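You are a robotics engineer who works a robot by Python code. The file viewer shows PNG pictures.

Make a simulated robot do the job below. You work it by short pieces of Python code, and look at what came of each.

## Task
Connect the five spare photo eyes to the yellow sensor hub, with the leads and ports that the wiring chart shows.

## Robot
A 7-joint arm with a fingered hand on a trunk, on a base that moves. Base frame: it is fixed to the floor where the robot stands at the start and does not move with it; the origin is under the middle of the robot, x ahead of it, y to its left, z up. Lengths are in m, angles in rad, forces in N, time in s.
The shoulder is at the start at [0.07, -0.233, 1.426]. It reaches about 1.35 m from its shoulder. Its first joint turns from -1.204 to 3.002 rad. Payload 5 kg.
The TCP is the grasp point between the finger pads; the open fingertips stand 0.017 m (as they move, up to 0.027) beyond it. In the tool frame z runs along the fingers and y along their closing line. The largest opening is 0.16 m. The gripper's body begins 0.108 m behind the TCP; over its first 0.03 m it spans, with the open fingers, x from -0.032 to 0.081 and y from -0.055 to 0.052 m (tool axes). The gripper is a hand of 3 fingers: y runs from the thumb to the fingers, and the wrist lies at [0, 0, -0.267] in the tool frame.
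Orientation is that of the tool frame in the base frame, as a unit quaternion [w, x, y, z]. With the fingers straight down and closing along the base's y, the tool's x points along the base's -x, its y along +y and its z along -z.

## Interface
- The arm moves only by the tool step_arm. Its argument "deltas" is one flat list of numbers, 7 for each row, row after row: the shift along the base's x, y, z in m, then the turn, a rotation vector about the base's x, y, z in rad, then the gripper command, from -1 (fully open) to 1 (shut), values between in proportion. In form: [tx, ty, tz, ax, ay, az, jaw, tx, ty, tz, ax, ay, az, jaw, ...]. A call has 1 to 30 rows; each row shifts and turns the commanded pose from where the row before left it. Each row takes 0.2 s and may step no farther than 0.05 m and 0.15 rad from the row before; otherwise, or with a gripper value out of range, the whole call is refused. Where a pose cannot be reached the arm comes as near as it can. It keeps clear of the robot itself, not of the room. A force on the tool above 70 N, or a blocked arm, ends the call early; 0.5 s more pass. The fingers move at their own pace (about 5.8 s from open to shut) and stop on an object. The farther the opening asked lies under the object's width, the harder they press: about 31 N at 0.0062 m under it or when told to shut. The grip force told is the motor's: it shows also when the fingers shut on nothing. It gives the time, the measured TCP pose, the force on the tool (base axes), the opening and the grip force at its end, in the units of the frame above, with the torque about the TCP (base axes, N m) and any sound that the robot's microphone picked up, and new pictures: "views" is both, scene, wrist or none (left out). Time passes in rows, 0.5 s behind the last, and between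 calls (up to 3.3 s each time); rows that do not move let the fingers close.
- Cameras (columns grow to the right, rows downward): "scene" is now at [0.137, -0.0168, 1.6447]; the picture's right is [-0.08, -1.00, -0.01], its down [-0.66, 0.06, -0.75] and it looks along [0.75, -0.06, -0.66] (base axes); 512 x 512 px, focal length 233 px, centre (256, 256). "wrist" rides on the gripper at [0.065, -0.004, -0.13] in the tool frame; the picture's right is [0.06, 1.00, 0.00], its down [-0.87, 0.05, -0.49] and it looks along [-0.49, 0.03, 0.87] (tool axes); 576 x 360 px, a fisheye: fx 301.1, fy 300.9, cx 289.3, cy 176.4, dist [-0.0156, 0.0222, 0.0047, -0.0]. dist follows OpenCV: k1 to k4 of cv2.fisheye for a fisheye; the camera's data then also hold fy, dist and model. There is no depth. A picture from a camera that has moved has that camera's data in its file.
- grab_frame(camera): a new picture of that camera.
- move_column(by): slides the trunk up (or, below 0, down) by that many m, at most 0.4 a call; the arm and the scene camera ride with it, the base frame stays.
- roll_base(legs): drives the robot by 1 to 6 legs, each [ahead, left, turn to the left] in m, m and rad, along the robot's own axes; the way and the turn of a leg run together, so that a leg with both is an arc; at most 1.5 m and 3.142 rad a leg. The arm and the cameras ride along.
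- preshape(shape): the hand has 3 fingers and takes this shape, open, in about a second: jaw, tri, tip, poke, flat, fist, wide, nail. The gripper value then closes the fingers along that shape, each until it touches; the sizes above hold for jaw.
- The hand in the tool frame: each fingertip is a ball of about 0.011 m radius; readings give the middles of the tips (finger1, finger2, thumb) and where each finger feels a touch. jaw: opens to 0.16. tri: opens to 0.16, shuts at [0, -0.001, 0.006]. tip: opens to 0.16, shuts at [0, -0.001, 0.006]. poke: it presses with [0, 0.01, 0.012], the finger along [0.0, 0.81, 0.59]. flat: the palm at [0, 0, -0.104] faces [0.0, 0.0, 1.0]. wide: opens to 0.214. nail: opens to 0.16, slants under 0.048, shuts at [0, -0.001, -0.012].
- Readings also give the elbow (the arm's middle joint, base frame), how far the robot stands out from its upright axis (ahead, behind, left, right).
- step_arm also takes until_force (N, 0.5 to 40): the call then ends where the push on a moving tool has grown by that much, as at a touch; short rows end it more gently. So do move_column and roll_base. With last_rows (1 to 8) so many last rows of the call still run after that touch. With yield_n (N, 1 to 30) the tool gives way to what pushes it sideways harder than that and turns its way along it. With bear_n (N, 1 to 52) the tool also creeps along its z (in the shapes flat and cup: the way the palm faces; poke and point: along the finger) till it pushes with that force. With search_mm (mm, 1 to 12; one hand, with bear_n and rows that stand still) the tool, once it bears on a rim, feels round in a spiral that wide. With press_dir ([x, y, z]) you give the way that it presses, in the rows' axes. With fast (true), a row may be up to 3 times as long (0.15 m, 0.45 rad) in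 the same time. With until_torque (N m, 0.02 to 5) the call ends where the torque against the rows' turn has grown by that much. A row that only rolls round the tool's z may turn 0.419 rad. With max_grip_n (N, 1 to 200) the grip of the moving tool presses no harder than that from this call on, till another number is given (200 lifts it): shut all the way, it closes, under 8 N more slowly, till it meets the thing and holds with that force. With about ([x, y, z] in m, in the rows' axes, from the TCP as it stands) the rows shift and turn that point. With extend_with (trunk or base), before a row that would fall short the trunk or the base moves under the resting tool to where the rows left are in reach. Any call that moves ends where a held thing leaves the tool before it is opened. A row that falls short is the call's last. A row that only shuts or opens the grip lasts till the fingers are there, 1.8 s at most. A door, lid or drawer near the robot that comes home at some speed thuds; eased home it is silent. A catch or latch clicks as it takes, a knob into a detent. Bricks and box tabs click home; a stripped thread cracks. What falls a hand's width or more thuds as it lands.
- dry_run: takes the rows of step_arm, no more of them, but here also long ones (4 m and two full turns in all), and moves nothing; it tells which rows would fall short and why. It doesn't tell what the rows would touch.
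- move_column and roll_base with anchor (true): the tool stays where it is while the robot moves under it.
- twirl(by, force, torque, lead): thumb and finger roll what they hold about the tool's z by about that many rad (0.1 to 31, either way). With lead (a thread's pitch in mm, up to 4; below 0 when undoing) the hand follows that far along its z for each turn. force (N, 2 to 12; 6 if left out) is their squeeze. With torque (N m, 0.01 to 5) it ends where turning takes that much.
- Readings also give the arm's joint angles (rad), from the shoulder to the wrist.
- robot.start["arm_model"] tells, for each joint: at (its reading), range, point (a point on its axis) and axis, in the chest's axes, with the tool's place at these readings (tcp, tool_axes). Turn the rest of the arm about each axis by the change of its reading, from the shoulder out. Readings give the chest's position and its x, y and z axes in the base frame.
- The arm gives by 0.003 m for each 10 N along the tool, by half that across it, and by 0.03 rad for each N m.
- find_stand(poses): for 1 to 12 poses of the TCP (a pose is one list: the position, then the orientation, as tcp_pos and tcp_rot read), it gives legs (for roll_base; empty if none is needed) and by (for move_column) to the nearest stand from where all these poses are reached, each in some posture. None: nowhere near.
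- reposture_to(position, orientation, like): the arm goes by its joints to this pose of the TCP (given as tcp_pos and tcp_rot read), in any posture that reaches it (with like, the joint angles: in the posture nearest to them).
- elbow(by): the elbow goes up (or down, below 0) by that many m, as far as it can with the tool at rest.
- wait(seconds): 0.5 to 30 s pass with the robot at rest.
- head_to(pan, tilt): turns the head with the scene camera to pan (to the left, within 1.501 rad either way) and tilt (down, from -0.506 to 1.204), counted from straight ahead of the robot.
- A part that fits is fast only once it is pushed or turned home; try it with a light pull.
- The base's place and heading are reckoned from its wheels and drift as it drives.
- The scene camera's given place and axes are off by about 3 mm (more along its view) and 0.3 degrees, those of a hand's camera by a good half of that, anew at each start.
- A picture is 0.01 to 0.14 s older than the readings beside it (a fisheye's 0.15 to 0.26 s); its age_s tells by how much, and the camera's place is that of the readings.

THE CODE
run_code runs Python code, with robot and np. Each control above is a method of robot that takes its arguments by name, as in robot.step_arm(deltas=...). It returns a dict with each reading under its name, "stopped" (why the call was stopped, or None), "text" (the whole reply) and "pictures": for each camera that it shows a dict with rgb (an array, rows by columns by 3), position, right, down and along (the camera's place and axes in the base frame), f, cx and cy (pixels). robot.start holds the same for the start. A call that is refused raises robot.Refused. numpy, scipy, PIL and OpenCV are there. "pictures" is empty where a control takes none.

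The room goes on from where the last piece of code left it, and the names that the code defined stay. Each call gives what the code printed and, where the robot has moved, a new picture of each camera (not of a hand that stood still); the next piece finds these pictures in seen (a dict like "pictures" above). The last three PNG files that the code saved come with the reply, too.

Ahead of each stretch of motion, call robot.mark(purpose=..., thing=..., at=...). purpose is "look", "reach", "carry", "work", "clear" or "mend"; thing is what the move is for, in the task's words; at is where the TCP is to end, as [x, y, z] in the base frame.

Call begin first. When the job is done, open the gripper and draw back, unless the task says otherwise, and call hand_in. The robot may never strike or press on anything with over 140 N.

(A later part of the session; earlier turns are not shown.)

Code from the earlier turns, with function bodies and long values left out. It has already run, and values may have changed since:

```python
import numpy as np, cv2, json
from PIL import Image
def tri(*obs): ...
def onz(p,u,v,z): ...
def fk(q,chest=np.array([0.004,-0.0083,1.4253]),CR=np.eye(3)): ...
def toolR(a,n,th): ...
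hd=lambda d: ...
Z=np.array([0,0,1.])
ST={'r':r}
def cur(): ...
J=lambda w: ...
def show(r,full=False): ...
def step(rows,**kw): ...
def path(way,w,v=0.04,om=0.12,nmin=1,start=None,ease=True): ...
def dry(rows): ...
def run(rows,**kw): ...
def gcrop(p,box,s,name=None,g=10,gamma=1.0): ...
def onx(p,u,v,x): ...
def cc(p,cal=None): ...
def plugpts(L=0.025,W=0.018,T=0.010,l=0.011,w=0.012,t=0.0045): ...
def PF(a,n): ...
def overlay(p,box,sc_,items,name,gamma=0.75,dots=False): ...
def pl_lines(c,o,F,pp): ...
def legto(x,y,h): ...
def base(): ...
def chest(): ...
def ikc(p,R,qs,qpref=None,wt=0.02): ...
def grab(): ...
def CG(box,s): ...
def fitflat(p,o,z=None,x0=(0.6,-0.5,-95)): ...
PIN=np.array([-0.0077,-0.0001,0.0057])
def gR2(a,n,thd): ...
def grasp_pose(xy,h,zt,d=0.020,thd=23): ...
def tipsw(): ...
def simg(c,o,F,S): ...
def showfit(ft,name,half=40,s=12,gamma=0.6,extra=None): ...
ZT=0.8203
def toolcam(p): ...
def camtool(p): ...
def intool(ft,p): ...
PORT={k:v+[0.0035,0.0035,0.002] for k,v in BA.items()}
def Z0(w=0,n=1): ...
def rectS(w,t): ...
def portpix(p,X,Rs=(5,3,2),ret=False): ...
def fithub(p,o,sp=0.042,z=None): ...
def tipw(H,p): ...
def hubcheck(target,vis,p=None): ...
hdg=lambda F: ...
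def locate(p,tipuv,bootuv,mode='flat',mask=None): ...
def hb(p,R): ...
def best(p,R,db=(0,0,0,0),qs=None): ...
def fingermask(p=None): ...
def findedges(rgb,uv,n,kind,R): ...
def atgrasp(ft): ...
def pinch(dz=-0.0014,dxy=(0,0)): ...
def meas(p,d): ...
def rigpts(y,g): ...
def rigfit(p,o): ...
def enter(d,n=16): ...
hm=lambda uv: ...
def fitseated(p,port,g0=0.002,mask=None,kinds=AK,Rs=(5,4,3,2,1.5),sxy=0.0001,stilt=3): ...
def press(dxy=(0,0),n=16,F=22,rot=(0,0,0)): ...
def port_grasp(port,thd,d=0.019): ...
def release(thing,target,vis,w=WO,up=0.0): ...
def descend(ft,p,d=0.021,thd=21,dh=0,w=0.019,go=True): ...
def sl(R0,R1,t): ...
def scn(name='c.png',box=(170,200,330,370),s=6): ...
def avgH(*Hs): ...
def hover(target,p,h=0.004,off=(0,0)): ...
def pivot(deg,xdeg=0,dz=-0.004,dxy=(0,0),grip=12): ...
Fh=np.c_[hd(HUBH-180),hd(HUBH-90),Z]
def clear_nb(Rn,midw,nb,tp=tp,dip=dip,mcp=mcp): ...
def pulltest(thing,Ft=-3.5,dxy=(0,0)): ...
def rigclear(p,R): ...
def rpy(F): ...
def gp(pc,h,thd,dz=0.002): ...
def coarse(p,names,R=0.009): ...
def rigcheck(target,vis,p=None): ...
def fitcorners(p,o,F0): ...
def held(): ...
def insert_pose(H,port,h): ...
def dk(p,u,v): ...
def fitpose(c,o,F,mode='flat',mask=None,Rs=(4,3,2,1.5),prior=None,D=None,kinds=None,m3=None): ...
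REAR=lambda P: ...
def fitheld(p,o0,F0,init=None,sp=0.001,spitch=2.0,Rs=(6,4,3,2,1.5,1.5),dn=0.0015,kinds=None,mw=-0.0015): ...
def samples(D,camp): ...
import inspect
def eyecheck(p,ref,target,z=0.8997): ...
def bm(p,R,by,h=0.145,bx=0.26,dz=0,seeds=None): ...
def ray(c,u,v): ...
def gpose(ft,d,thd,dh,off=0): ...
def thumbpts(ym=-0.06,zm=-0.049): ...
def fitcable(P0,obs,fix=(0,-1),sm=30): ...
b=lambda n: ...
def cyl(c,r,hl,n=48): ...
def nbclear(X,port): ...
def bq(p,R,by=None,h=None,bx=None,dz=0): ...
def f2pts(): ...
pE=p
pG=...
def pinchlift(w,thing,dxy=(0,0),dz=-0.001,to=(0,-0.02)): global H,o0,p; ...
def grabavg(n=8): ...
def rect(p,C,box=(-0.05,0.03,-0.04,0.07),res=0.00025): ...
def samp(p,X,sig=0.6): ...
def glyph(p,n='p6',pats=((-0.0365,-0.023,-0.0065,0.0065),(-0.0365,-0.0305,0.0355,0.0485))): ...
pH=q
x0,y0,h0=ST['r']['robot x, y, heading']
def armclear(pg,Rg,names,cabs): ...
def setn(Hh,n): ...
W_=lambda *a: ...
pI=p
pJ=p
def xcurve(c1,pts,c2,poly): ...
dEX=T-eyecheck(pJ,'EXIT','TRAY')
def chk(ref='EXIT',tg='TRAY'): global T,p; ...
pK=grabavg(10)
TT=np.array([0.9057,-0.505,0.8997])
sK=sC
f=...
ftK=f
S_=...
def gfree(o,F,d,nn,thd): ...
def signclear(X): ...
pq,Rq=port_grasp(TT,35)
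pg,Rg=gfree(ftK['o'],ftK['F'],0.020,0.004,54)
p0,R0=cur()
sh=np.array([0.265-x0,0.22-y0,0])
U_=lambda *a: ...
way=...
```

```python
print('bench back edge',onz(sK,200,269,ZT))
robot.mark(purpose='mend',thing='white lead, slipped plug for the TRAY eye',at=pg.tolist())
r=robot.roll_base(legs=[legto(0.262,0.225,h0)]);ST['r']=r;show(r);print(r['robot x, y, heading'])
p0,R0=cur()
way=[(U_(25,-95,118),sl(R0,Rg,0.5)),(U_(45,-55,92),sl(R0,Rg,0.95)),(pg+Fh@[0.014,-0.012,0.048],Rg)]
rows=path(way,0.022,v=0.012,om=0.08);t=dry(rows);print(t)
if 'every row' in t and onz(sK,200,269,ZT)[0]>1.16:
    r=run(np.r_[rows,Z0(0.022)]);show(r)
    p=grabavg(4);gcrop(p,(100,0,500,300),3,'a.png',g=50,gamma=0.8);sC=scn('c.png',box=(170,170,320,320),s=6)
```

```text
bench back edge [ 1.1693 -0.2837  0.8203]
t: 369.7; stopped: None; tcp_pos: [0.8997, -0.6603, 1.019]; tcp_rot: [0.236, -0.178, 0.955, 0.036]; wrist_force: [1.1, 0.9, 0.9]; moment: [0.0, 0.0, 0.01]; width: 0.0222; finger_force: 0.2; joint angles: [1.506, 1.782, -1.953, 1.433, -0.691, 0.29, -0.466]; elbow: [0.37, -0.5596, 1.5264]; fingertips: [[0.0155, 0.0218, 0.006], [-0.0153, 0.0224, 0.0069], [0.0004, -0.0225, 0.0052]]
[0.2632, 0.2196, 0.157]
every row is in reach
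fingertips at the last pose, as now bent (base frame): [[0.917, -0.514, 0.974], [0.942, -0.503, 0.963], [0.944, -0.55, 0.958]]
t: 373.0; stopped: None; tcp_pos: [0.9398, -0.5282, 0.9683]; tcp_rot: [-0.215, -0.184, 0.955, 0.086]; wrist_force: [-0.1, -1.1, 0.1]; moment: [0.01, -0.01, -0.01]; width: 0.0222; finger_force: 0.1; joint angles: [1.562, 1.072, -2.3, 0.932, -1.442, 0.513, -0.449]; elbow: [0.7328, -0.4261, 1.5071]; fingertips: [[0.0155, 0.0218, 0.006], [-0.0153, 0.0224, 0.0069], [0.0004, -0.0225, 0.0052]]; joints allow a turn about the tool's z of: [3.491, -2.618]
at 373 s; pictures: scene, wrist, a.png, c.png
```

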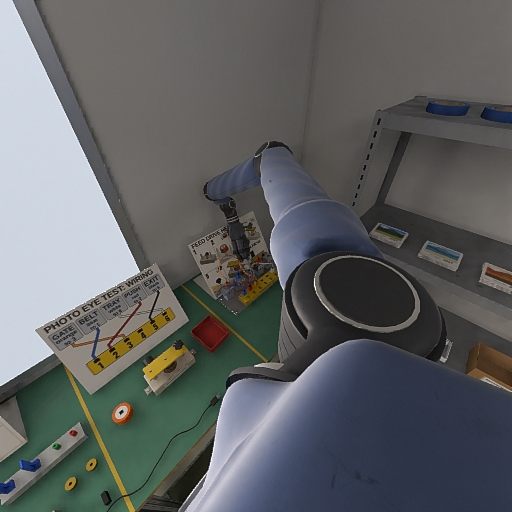

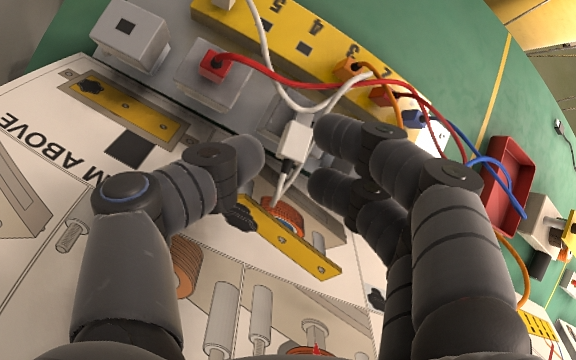

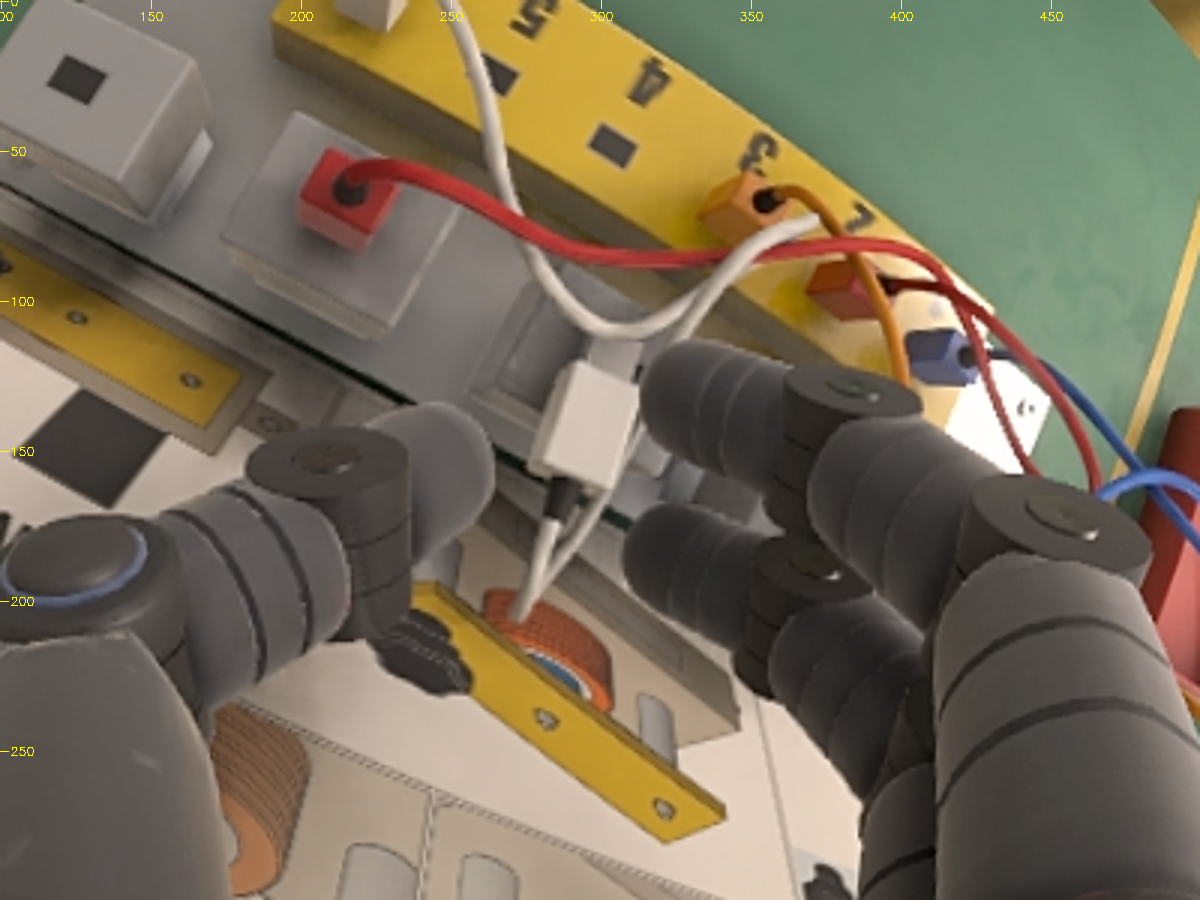

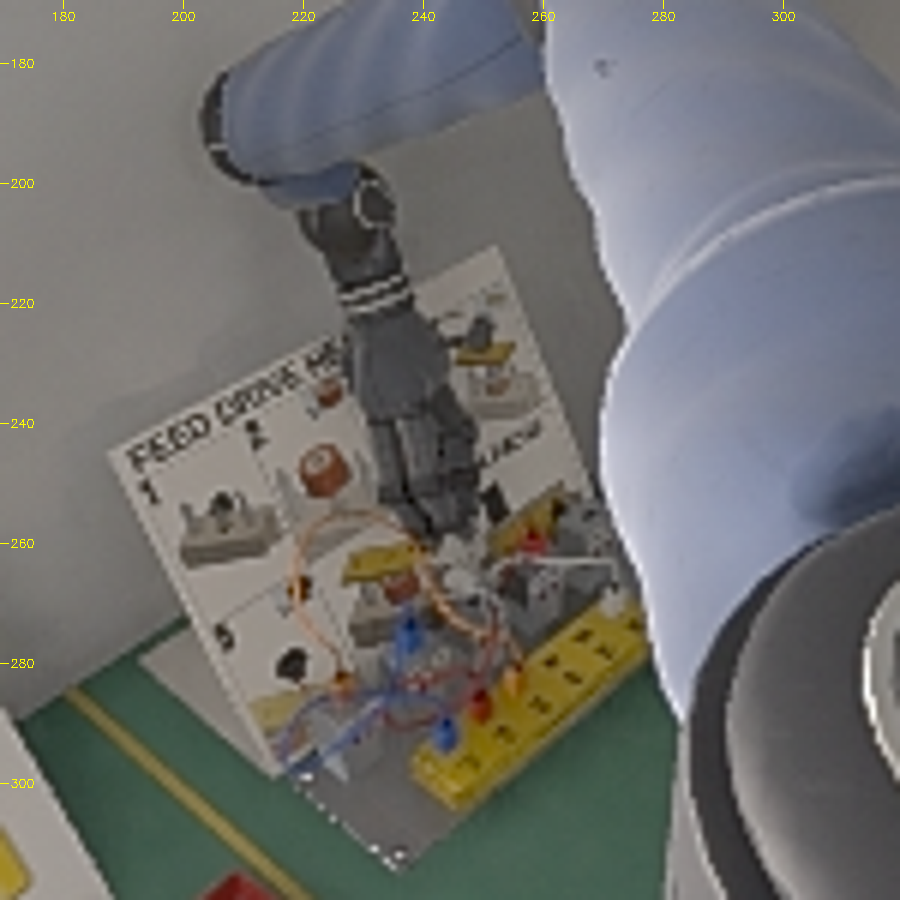

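```python
pL=grabavg(6);_,d,rv=rigcheck('TRAY',('EXIT','p4'),pL);TL=PORT['TRAY'].copy();print(TL,eyecheck(pL,'EXIT','TRAY')+dEX)
f1=fitpose(cc(pL),ftK['o']-TT+TL+[0.001,0.002,0],ftK['F'],'free',Rs=(5,4,3,2,1.5,1.5),mask=lambda uv:fingermask()(uv)&(uv[:,1]>114))
print((1e3*(f1['o']-TL)@Fh).round(1),rpy(f1['F']),f1['rms']);showfit(f1,'a.png')
# TRAY in pK from its back-left top corner
TK=onz(cc(pK),324,84.5,0.8997)-Fh@[0.0155,0.0235,0];print(TK)
def meet(a0,a1,b0,b1):
    A=np.zeros((3,3));bb=np.zeros(3)
    for o_,X in ((a0,a1),(b0,b1)):
        d_=(X-o_)/np.linalg.norm(X-o_);M=np.eye(3)-np.outer(d_,d_);A+=M;bb+=M@o_
    return np.linalg.solve(A,bb)
mid=lambda f:f['o']-0.013*f['F'][:,0]
X=meet(cc(pK)['position']-TK+TL,mid(ftK)-TK+TL,cc(pL)['position'],mid(f1));print((1e3*(X-TL)@Fh).round(1),(1e3*(mid(f1)-TL)@Fh).round(1),(1e3*(mid(ftK)-TK)@Fh).round(1))
cK=dict(cc(pK));cK['position']=cK['position']-TK+TL
print('loop end',[(1e3*(tri((cK,*a),(cc(pL),*b_))[0]-TL)@Fh).round() for a,b_ in (((277,116),(273,205)),((282.7,136.7),(282,239.5)))])
```

```text
rig [  0.8369  -0.5016   0.8563 173.9729] 0.17 ['EXIT', 'p4'] tip-port mm [ 16.7 -14.9  36.4] rot [-4.1 52.2  3.7]
(np.float64(12.9), np.float64(8.9), 0.09) port [ 0.9057 -0.509   0.8997] tip-port [ 16.8 -14.8  36.8]
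[ 0.9058 -0.5088  0.9001] [ 0.9045 -0.5093  0.8997]
[ 4.8 -2.8  5.2] [-179.9  -12.1    1.1] 0.36
[ 0.9071 -0.506   0.8997]
[17.8 -2.3  9.6] [17.5 -1.4  7.9] [18.1 -2.6  9.1]
loop end [array([63.,  5., 10.]), array([82., 22., 13.])]
at 373 s; pictures: a.png
```

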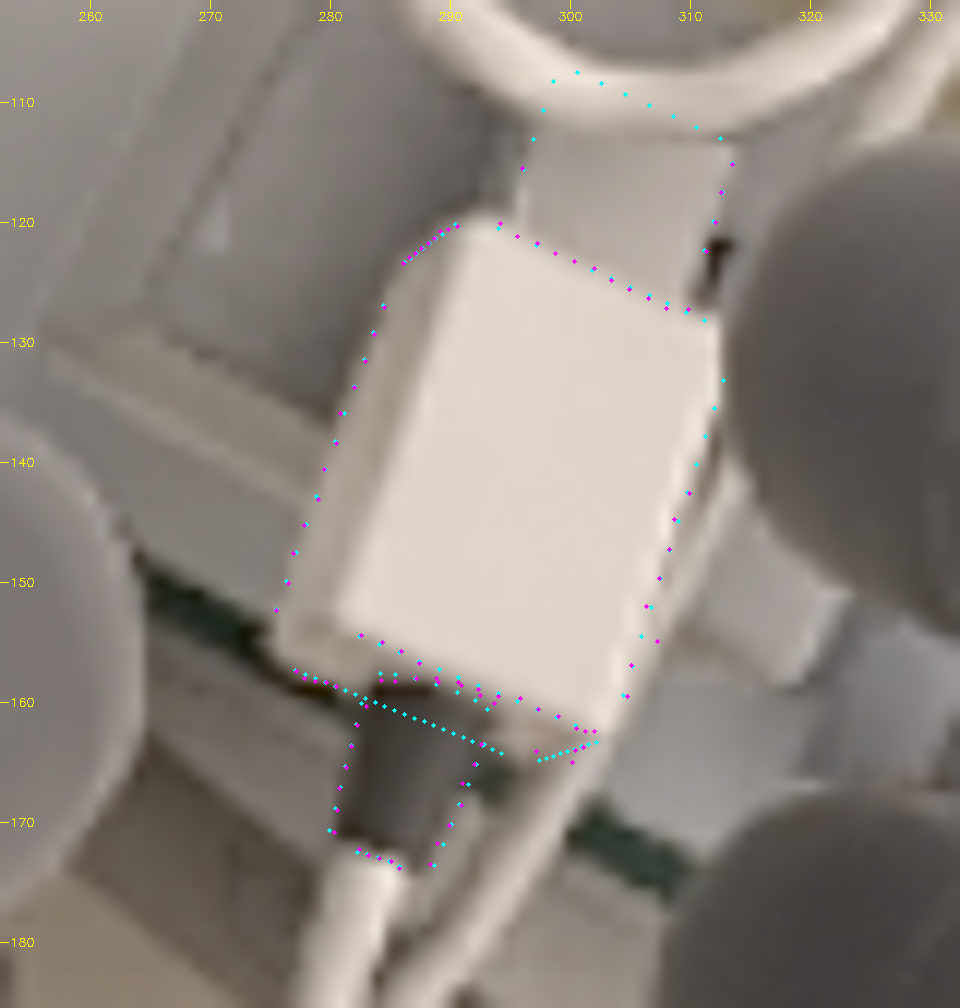

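```python
Fg=PF(hd(179.8)*np.cos(np.radians(11.3))-Z*np.sin(np.radians(11.3)),hd(179.8)*np.sin(np.radians(11.3))+Z*np.cos(np.radians(11.3)));og=X+0.013*Fg[:,0]-[0,0,0.0004]
pg,Rg=gfree(og,Fg,0.0195,0.0032,53)
rows=path([(pg+Fh@[0.006,-0.001,0.022],Rg),(pg+Fh@[0.002,0,0.008],Rg),(pg,Rg)],0.022,v=0.005,start=camtool(pL));t=dry(rows);print(t)
if 'every row' in t:
    r=step(np.r_[rows,Z0(0.022)],until_force=4);show(r)
    w=grabavg(4);gcrop(w,(140,20,440,260),4,'b.png',g=20,gamma=0.8)
    ft=fitpose(cc(w),og,Fg,'free',Rs=(6,5,4,3,2,1.5,1.5),mask=fingermask());o0,F0=intool(ft,w);showfit(ft,'a.png')
    print((1e3*(ft['o']-TL)@Fh).round(1),rpy(ft['F']),ft['rms'],(1e3*(np.array(ST['r']['fingertips'])-o0)@F0).round(1).tolist())
```

```text
every row is in reach
fingertips at the last pose, as now bent (base frame): [[0.902, -0.501, 0.927], [0.927, -0.49, 0.915], [0.929, -0.537, 0.914]]
t: 376.0; stopped: None; tcp_pos: [0.9241, -0.5151, 0.9219]; tcp_rot: [-0.224, -0.173, 0.957, 0.059]; wrist_force: [0.8, -0.2, 1.6]; moment: [0.02, 0.04, -0.01]; width: 0.0226; finger_force: 0.1; joint angles: [1.496, 1.077, -2.265, 1.004, -1.37, 0.436, -0.325]; elbow: [0.7281, -0.4298, 1.4851]; fingertips: [[0.0155, 0.0218, 0.006], [-0.0153, 0.0224, 0.0069], [0.0004, -0.0225, 0.0052]]; touch: [None, [-0.02, 0.0208, 0.0179], None]; joints allow a turn about the tool's z of: [3.316, -2.618]
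[ 5.  -4.5  7.7] [175.8 -14.2   9.1] 0.47 [[4.1, 15.7, 18.1], [-16.2, 25.9, -2.7], [-20.8, -21.1, 3.2]]
at 376 s; pictures: scene, wrist, b.png, a.png
```

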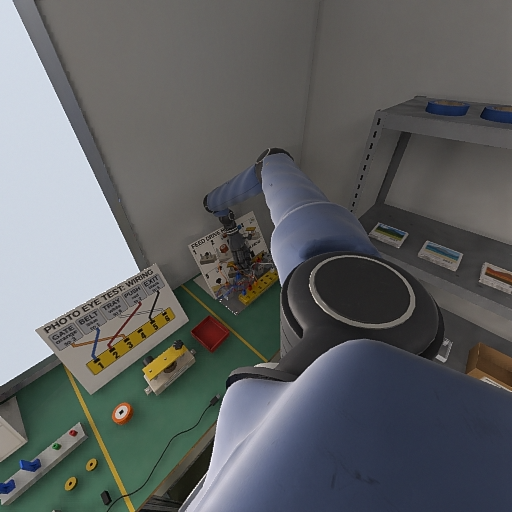

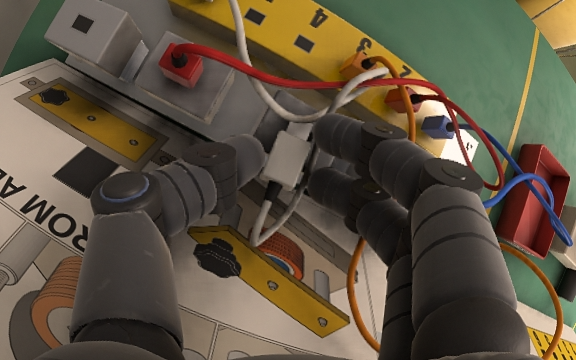

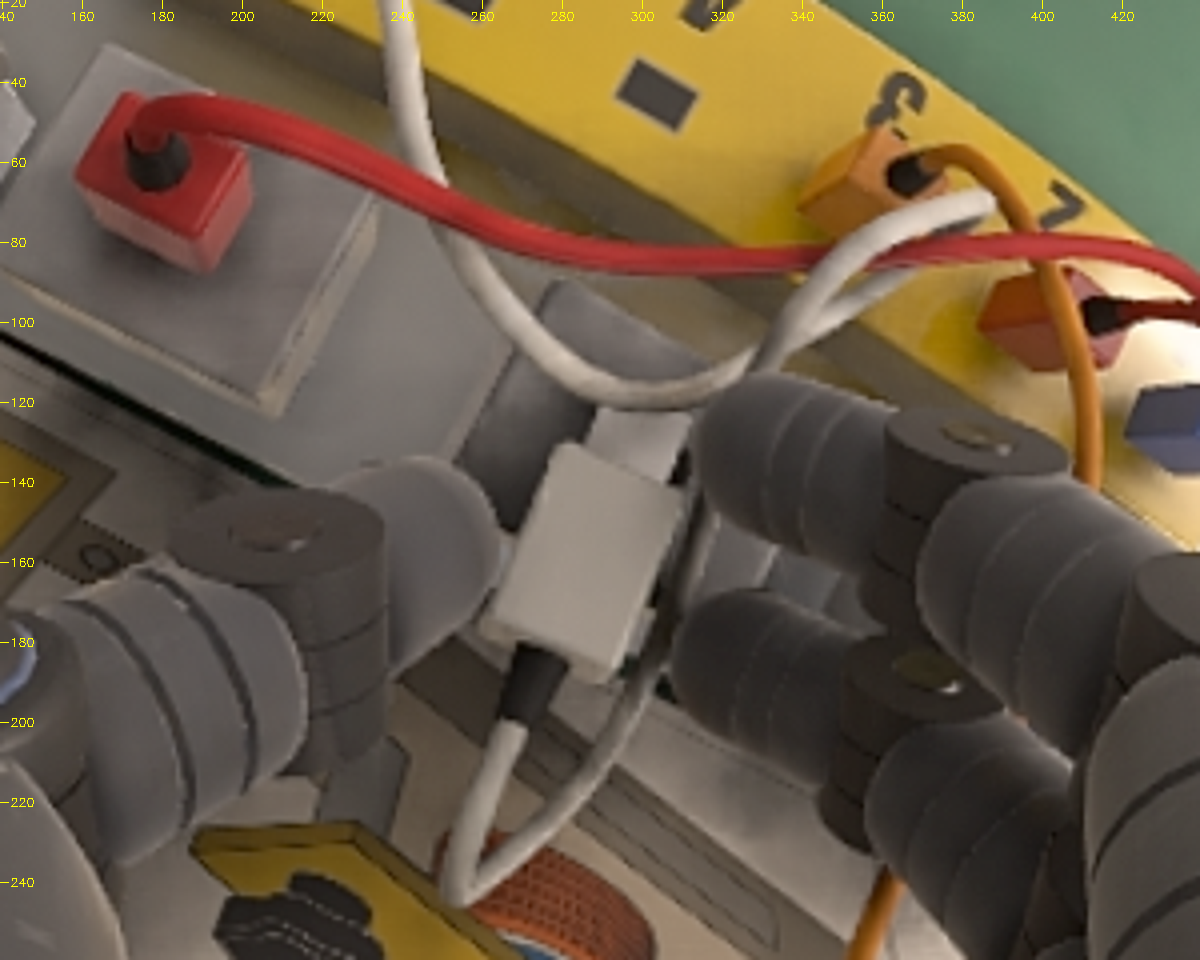

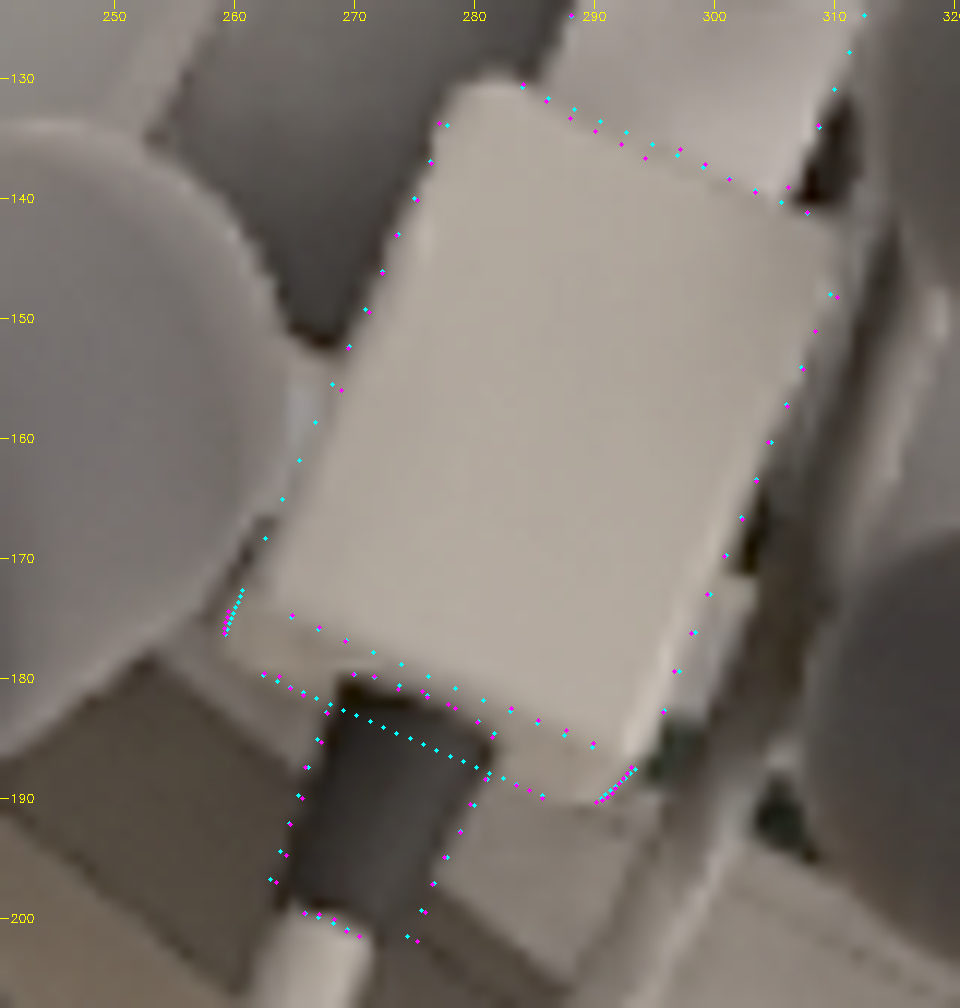

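```python
j=J(0.0165)
r=step([[0.001,0,0.005,0,0,0,J(0.022)],[0.002,-0.001,0.007,0,0,0,J(0.022)],[0,-0.001,0,0,0,0,j],[0,0,0,0,0,0,j]]);show(r)
def look(ft):
    global w,o0,F0
    w=grabavg(4);gcrop(w,(200,90,380,270),6,'b.png',g=20,gamma=0.8)
    ft=fitpose(cc(w),ft['o'],ft['F'],'free',Rs=(6,5,4,3,2,1.5,1.5),mask=fingermask());o0,F0=intool(ft,w);showfit(ft,'a.png')
    print((1e3*(ft['o']-TL)@Fh).round(1),rpy(ft['F']),ft['rms'],(1e3*(np.array(ST['r']['fingertips'])-o0)@F0).round(1).tolist());return ft
ft=look(ft)
```

```text
t: 377.7; stopped: None; tcp_pos: [0.9271, -0.5172, 0.9334]; tcp_rot: [-0.224, -0.173, 0.957, 0.058]; wrist_force: [-0.8, -0.4, 0.0]; moment: [-0.02, 0.03, 0.02]; width: 0.0154; finger_force: 0.1; joint angles: [1.517, 1.084, -2.265, 1.009, -1.391, 0.429, -0.332]; elbow: [0.7295, -0.4295, 1.4943]; fingertips: [[0.0154, 0.0192, 0.0077], [-0.015, 0.0189, 0.0071], [0.0004, -0.0197, 0.0053]]; joints allow a turn about the tool's z of: [3.316, -2.618]
[ 6.2 -2.9  8.2] [177.4  -6.1   5.4] 0.4 [[4.5, 10.7, 27.7], [-19.5, 20.9, 12.1], [-20.9, -20.5, 16.5]]
at 378 s; pictures: scene, wrist, b.png, a.png
```

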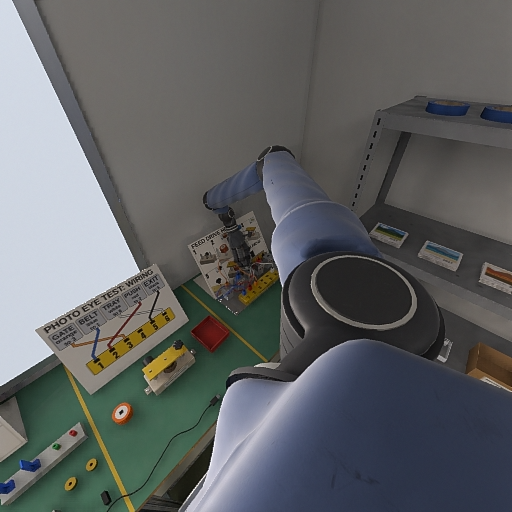

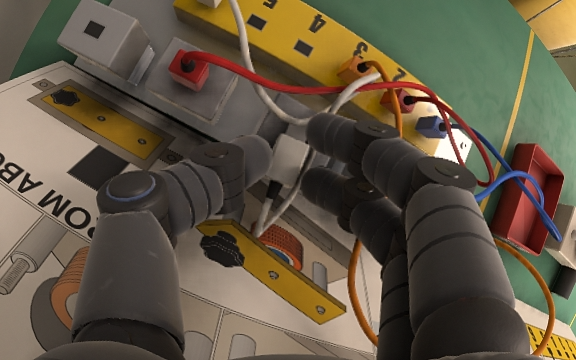

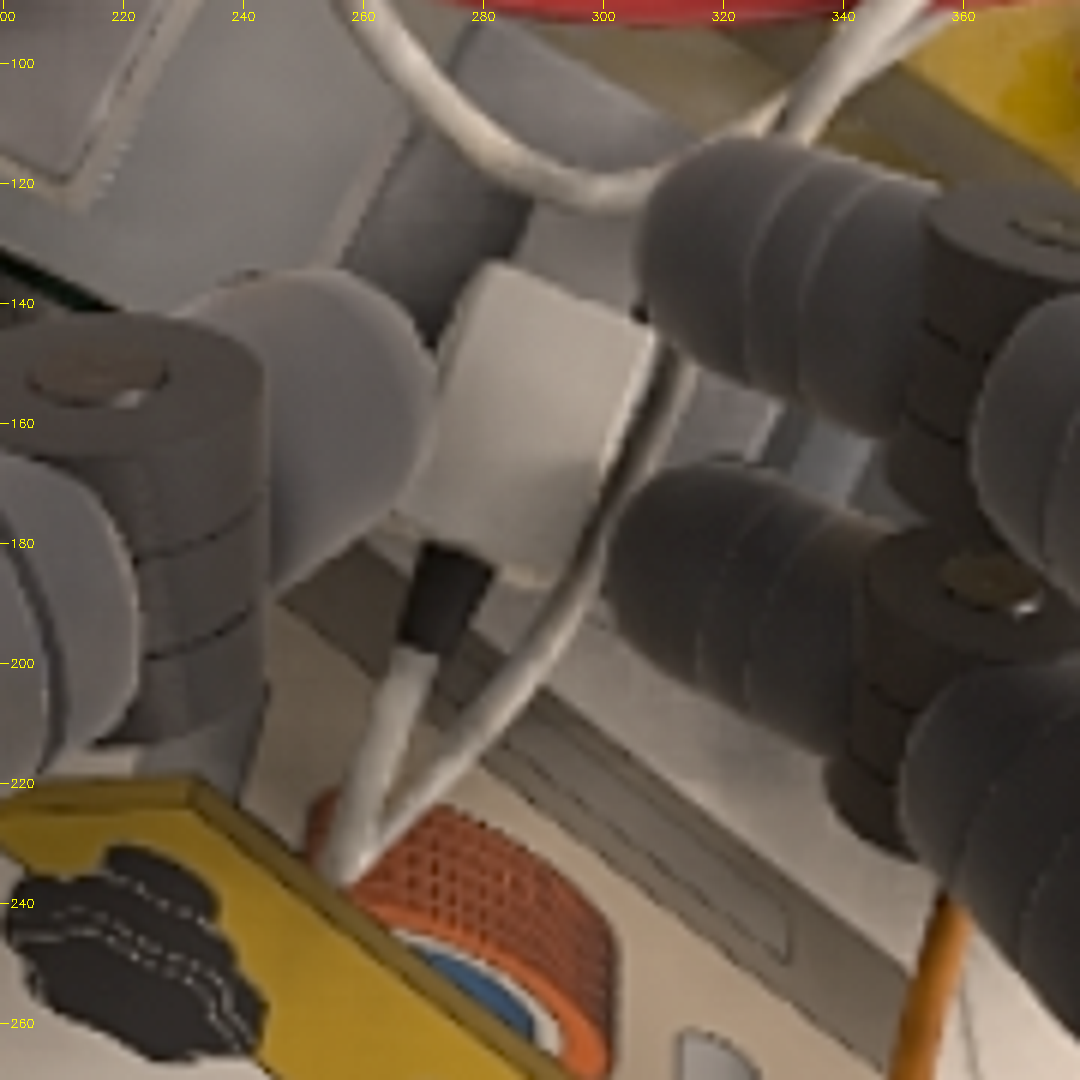

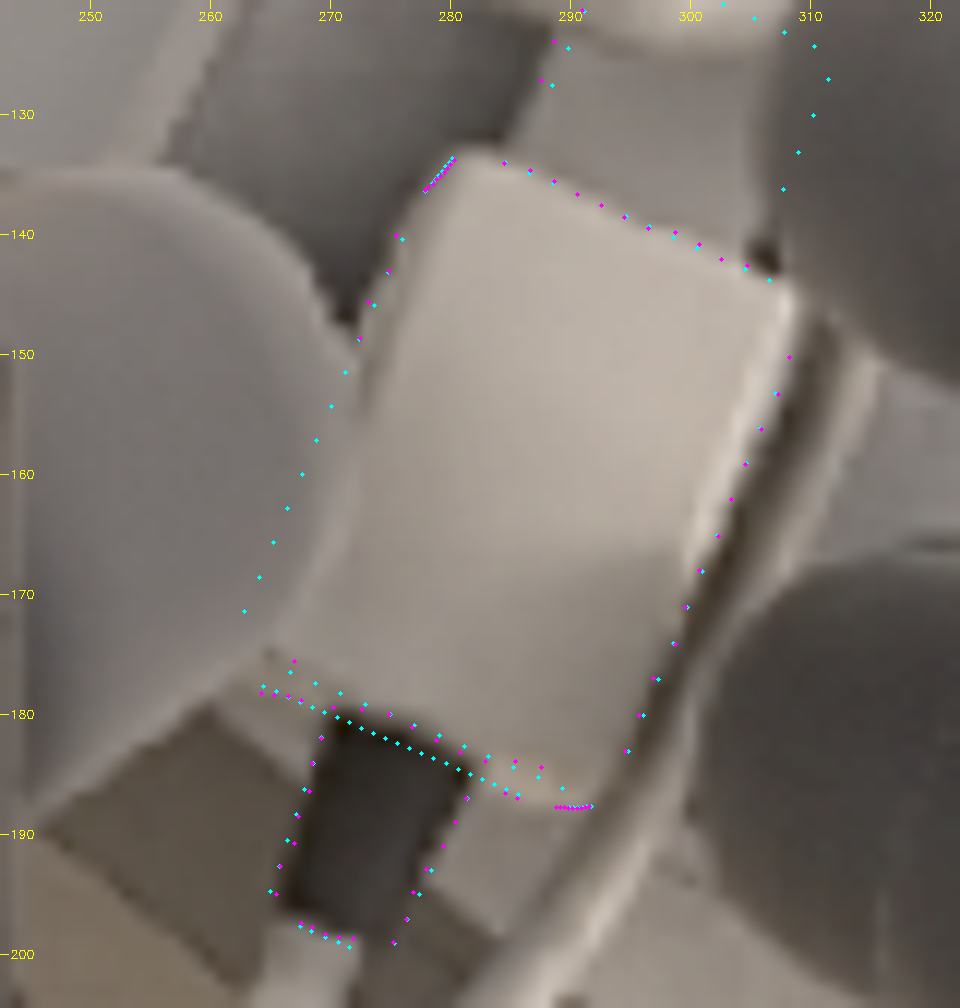

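```python
r=step([[0,-0.0018,0,0,0,0,j],[-0.0003,0,-0.003,0,0,0,j],[-0.0003,0,-0.003,0,0,0,j],[-0.0003,0,-0.003,0,0,0,j],[0,0,-0.003,0,0,0,j],[0,0,0,0,0,0,j]],until_force=5);show(r)
ft=look(ft)
```

```text
t: 379.1; stopped: None; tcp_pos: [0.9263, -0.5202, 0.9209]; tcp_rot: [-0.225, -0.173, 0.957, 0.058]; wrist_force: [-0.3, -0.9, 2.1]; moment: [0.05, 0.0, 0.03]; width: 0.0161; finger_force: 0.1; joint angles: [1.491, 1.072, -2.262, 0.984, -1.377, 0.44, -0.339]; elbow: [0.7326, -0.427, 1.4853]; fingertips: [[0.0149, 0.0199, 0.0064], [-0.0149, 0.0185, 0.0061], [0.0004, -0.0197, 0.0053]]; joints allow a turn about the tool's z of: [3.316, -2.618]
[ 7.3 -4.3  7.9] [175.7 -10.1   9.2] 0.49 [[4.8, 10.6, 18.3], [-17.5, 19.1, 0.4], [-19.7, -21.6, 6.4]]
at 379 s; pictures: scene, wrist, b.png, a.png
```

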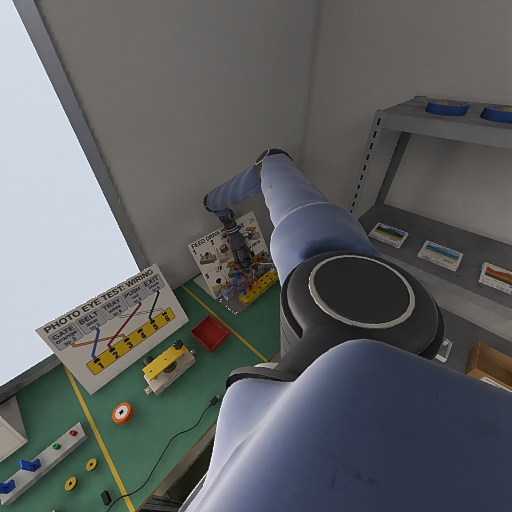

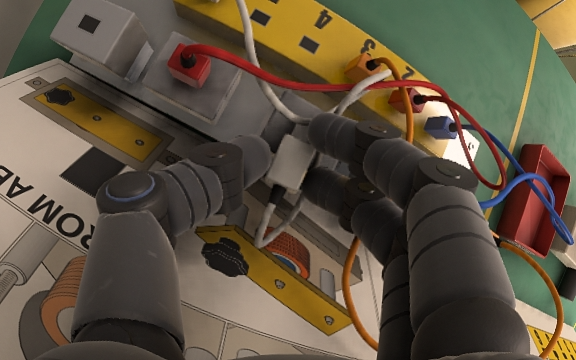

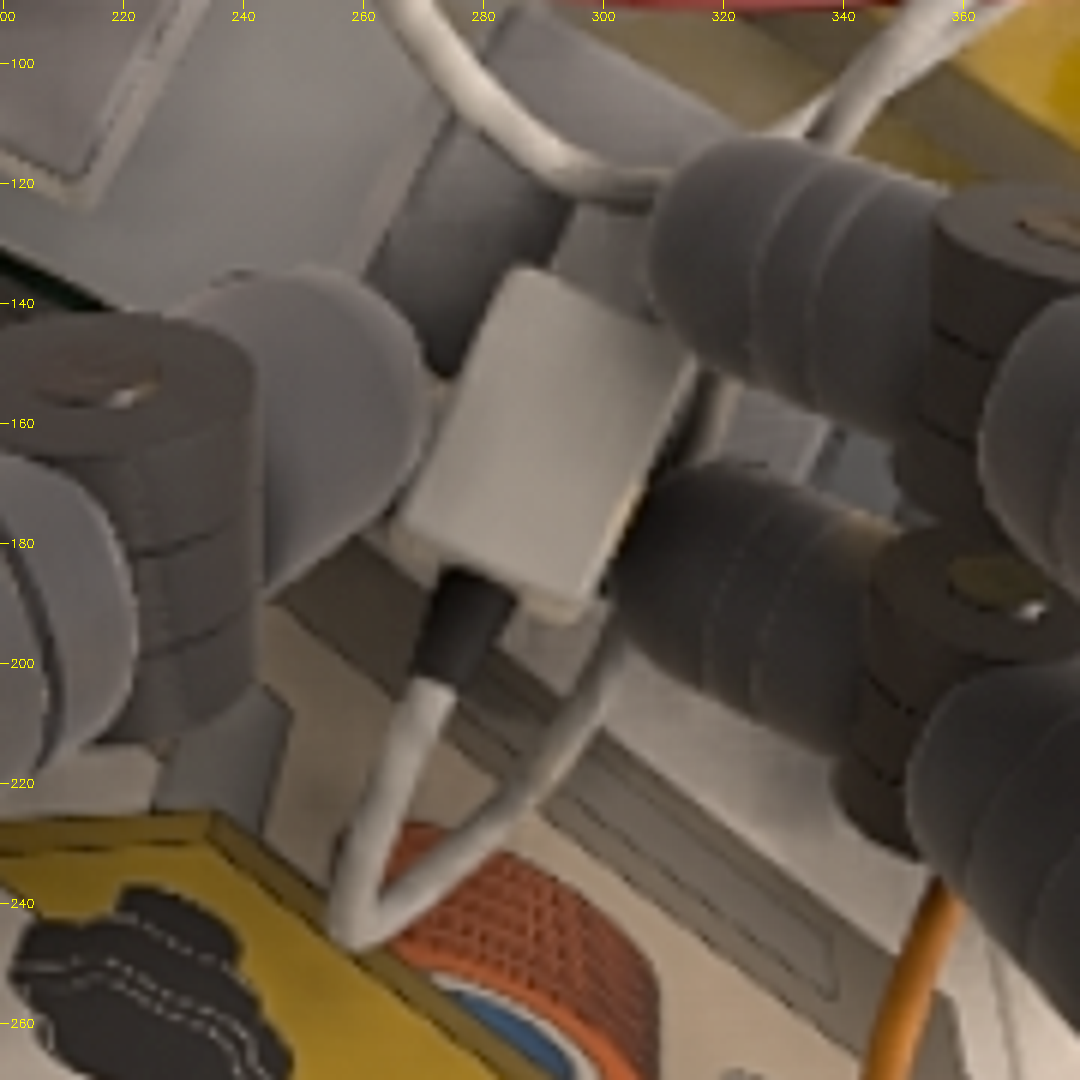

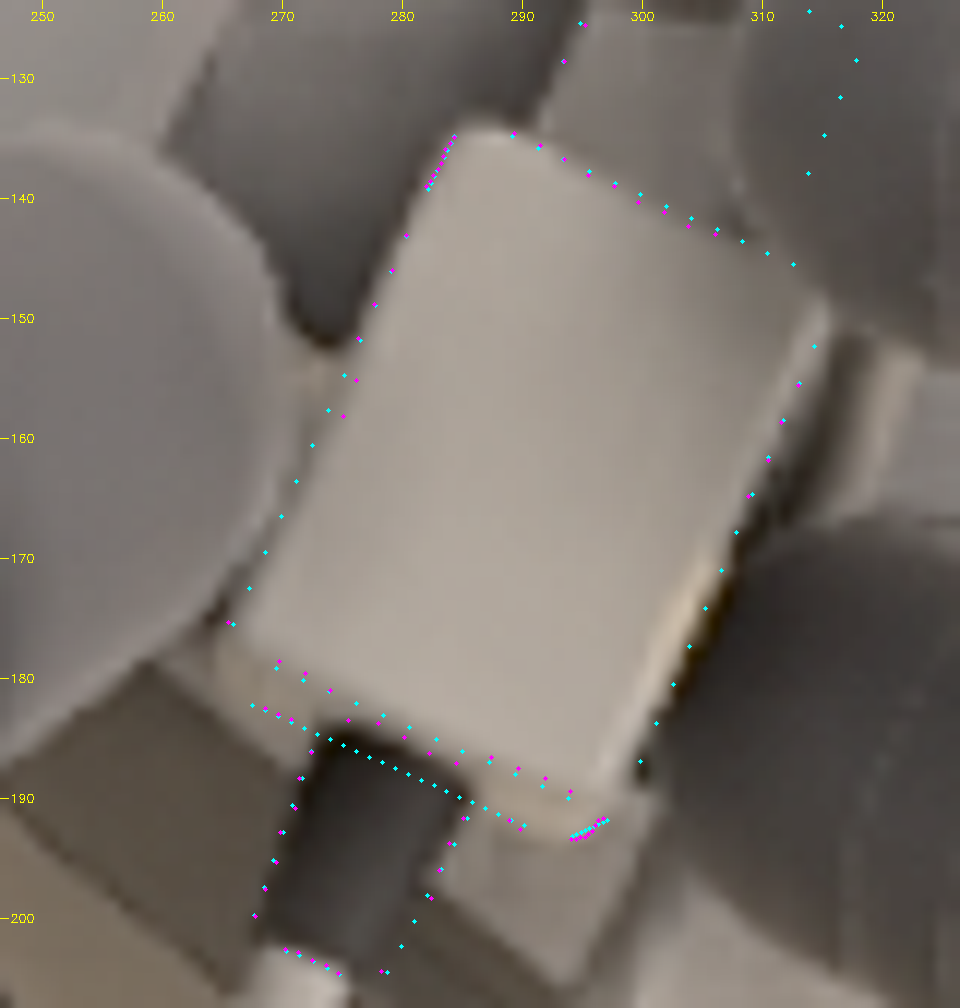

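```python
import inspect
p=grabavg(3);gcrop(p,(140,20,440,260),4,'a.png',g=20,gamma=0.7)
Image.fromarray(p['rgb']).resize((1152,720),Image.BICUBIC).save('b.png')
s=robot.grab_frame(camera='scene')['pictures']['scene'];Image.fromarray(s['rgb']).resize((1024,1024),Image.BICUBIC).save('c.png')
show(ST['r']);print(PIN,TT,TL,dEX,PORT,Fh)
```

```text
t: 379.1; stopped: None; tcp_pos: [0.9263, -0.5202, 0.9209]; tcp_rot: [-0.225, -0.173, 0.957, 0.058]; wrist_force: [-0.3, -0.9, 2.1]; moment: [0.05, 0.0, 0.03]; width: 0.0161; finger_force: 0.1; joint angles: [1.491, 1.072, -2.262, 0.984, -1.377, 0.44, -0.339]; elbow: [0.7326, -0.427, 1.4853]; fingertips: [[0.0149, 0.0199, 0.0064], [-0.0149, 0.0185, 0.0061], [0.0004, -0.0197, 0.0053]]; joints allow a turn about the tool's z of: [3.316, -2.618]
[-0.0077 -0.0001  0.0057] [ 0.9057 -0.505   0.8997] [ 0.9058 -0.5088  0.9001] [-0.0011 -0.0003 -0.    ] {'p6': array([ 0.8259, -0.606 ,  0.8563]), 'p5': array([ 0.8303, -0.5642,  0.8563]), 'p4': array([ 0.8347, -0.5225,  0.8563]), 'p3': array([ 0.8391, -0.4807,  0.8563]), 'p2': array([ 0.8436, -0.4389,  0.8563]), 'TRAY': array([ 0.9058, -0.5088,  0.9001]), 'scr': array([ 0.7898, -0.6829,  0.8224]), 'p1': array([ 0.848 , -0.3972,  0.8563]), 'GATE': array([ 0.9215, -0.3597,  0.9001]), 'BELT': array([ 0.9136, -0.4343,  0.9001]), 'PUSH': array([ 0.8979, -0.5834,  0.9001]), 'EXIT': array([ 0.89  , -0.658 ,  0.9001])} [[ 0.9941  0.1089  0.    ]
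 [-0.1089  0.9941  0.    ]
 [ 0.      0.      1.    ]]
at 379 s; pictures: a.png, b.png, c.png
```

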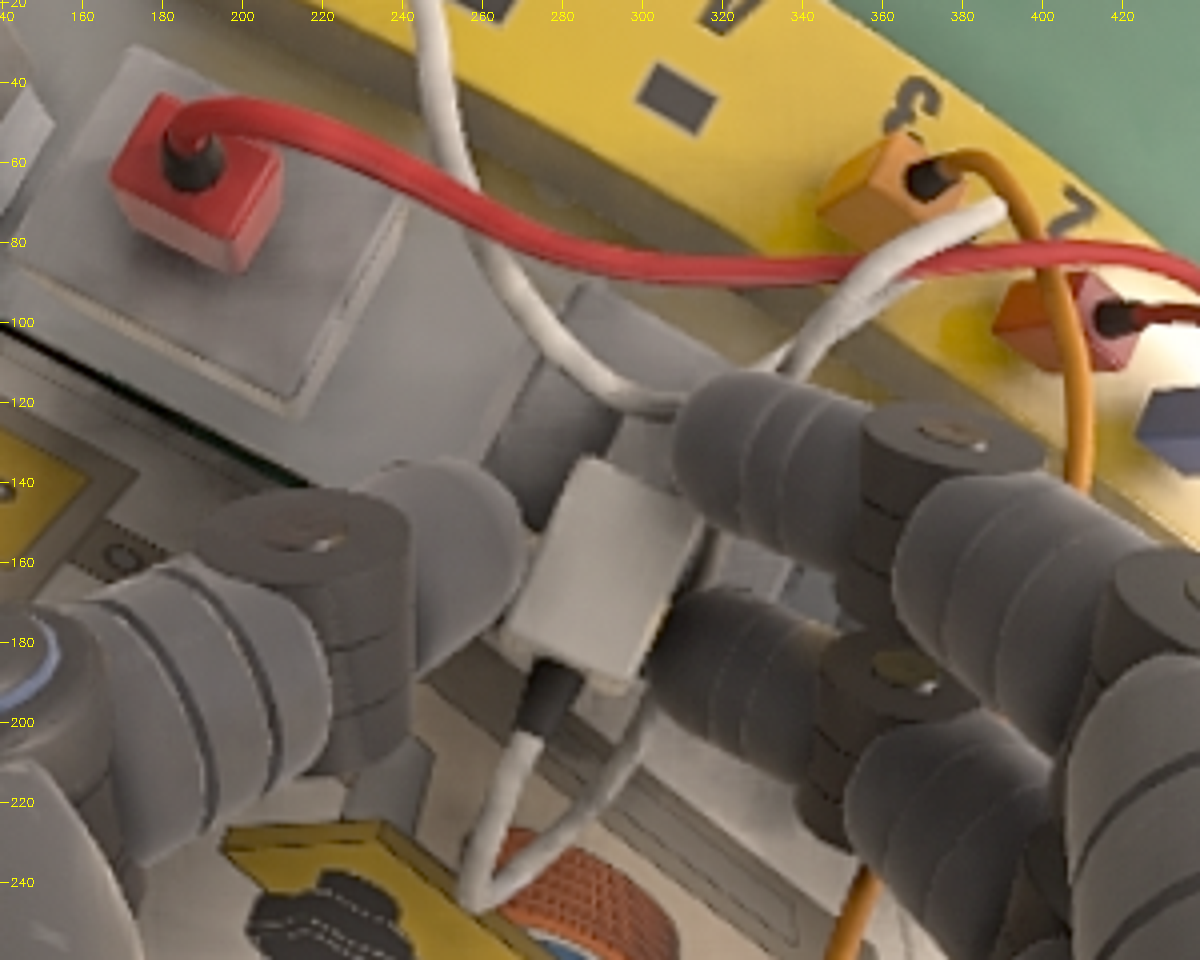

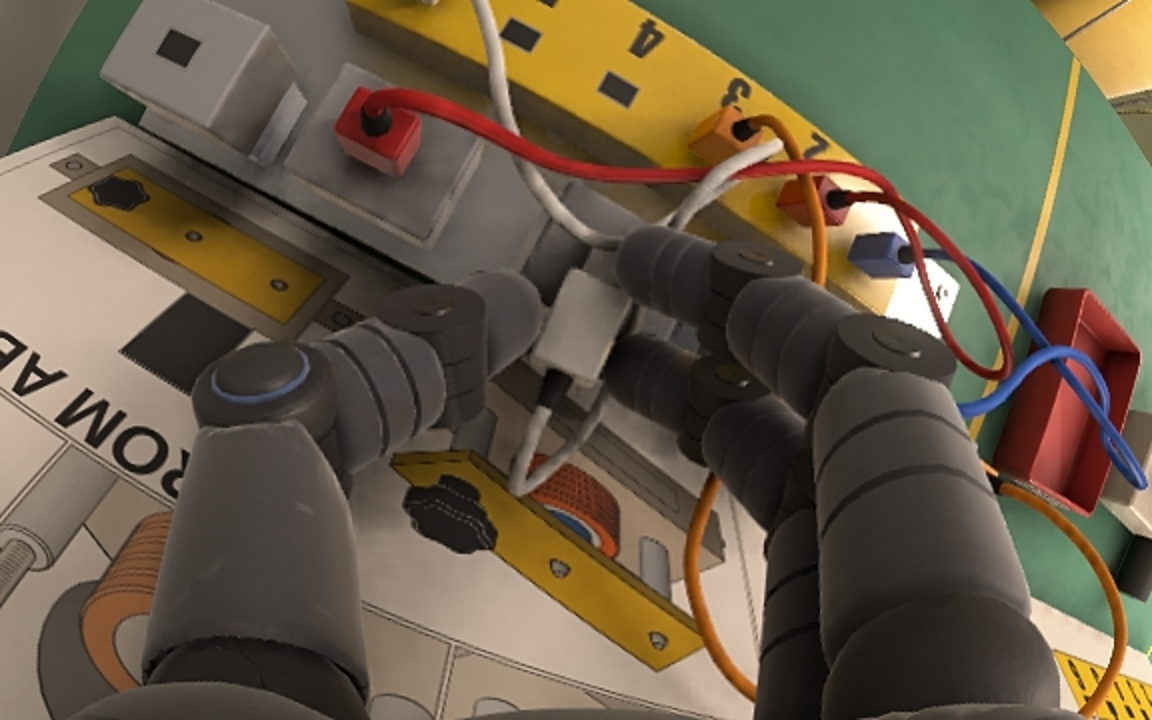

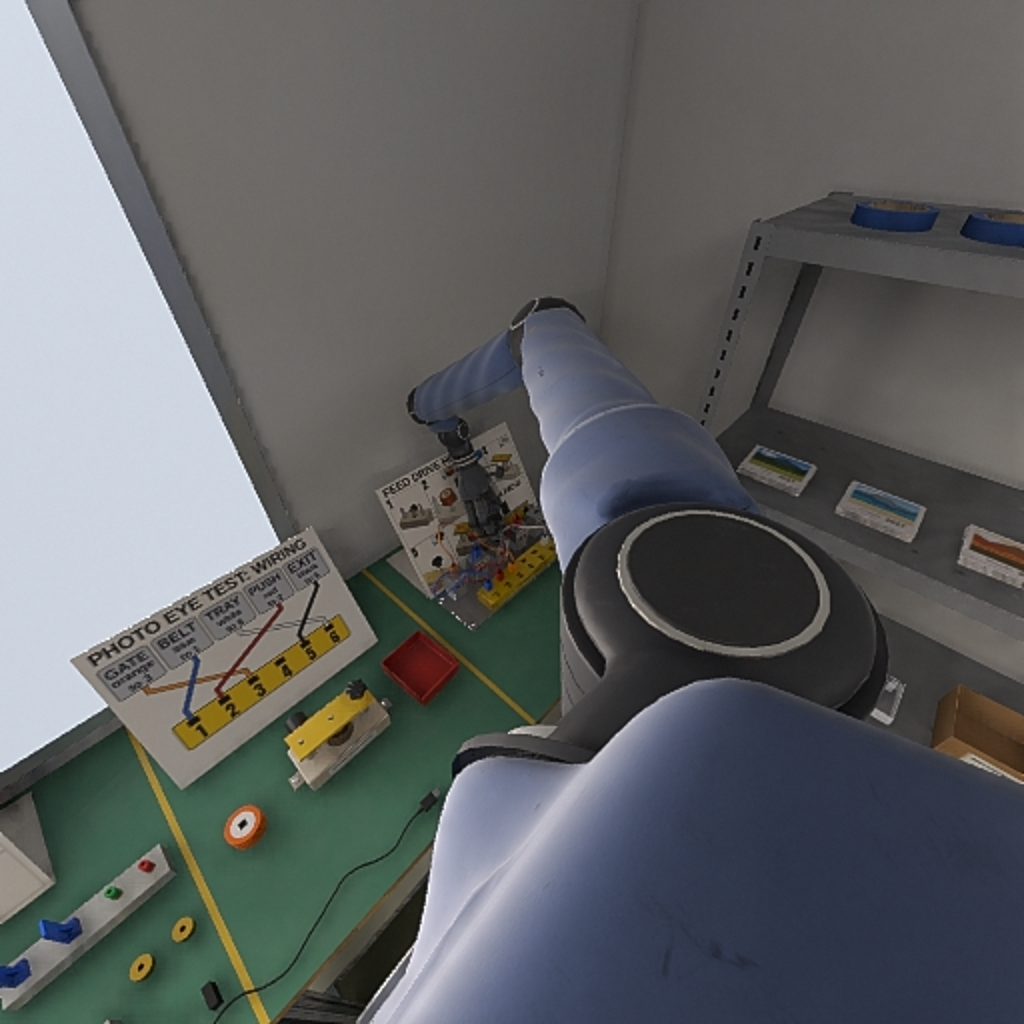

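```python
robot.mark(purpose='mend',thing='white lead plug',at=cur()[0].tolist())
r=step([[0,0,-0.0008,0,0,0,J(0.016)],[0,0,0,0,0,0,1]],max_grip_n=12);show(r)
p=grabavg(2);gcrop(p,(140,20,440,260),4,'a.png',g=20,gamma=0.7)
```

```text
t: 381.0; stopped: None; tcp_pos: [0.9265, -0.5201, 0.9206]; tcp_rot: [-0.224, -0.173, 0.957, 0.059]; wrist_force: [0.4, 0.4, 2.8]; moment: [0.05, 0.02, 0.01]; width: 0.0061; finger_force: 11.7; joint angles: [1.491, 1.072, -2.262, 0.983, -1.375, 0.442, -0.34]; elbow: [0.7326, -0.427, 1.4853]; fingertips: [[0.015, 0.0012, 0.004], [-0.0149, 0.0186, 0.0061], [0.0006, -0.0144, 0.0043]]; touch: [[0.0084, -0.0001, 0.0114], [-0.0118, 0.0117, 0.006], [-0.0044, -0.0043, 0.0039]]; joints allow a turn about the tool's z of: [3.316, -2.618]
at 381 s; pictures: scene, wrist, a.png
```

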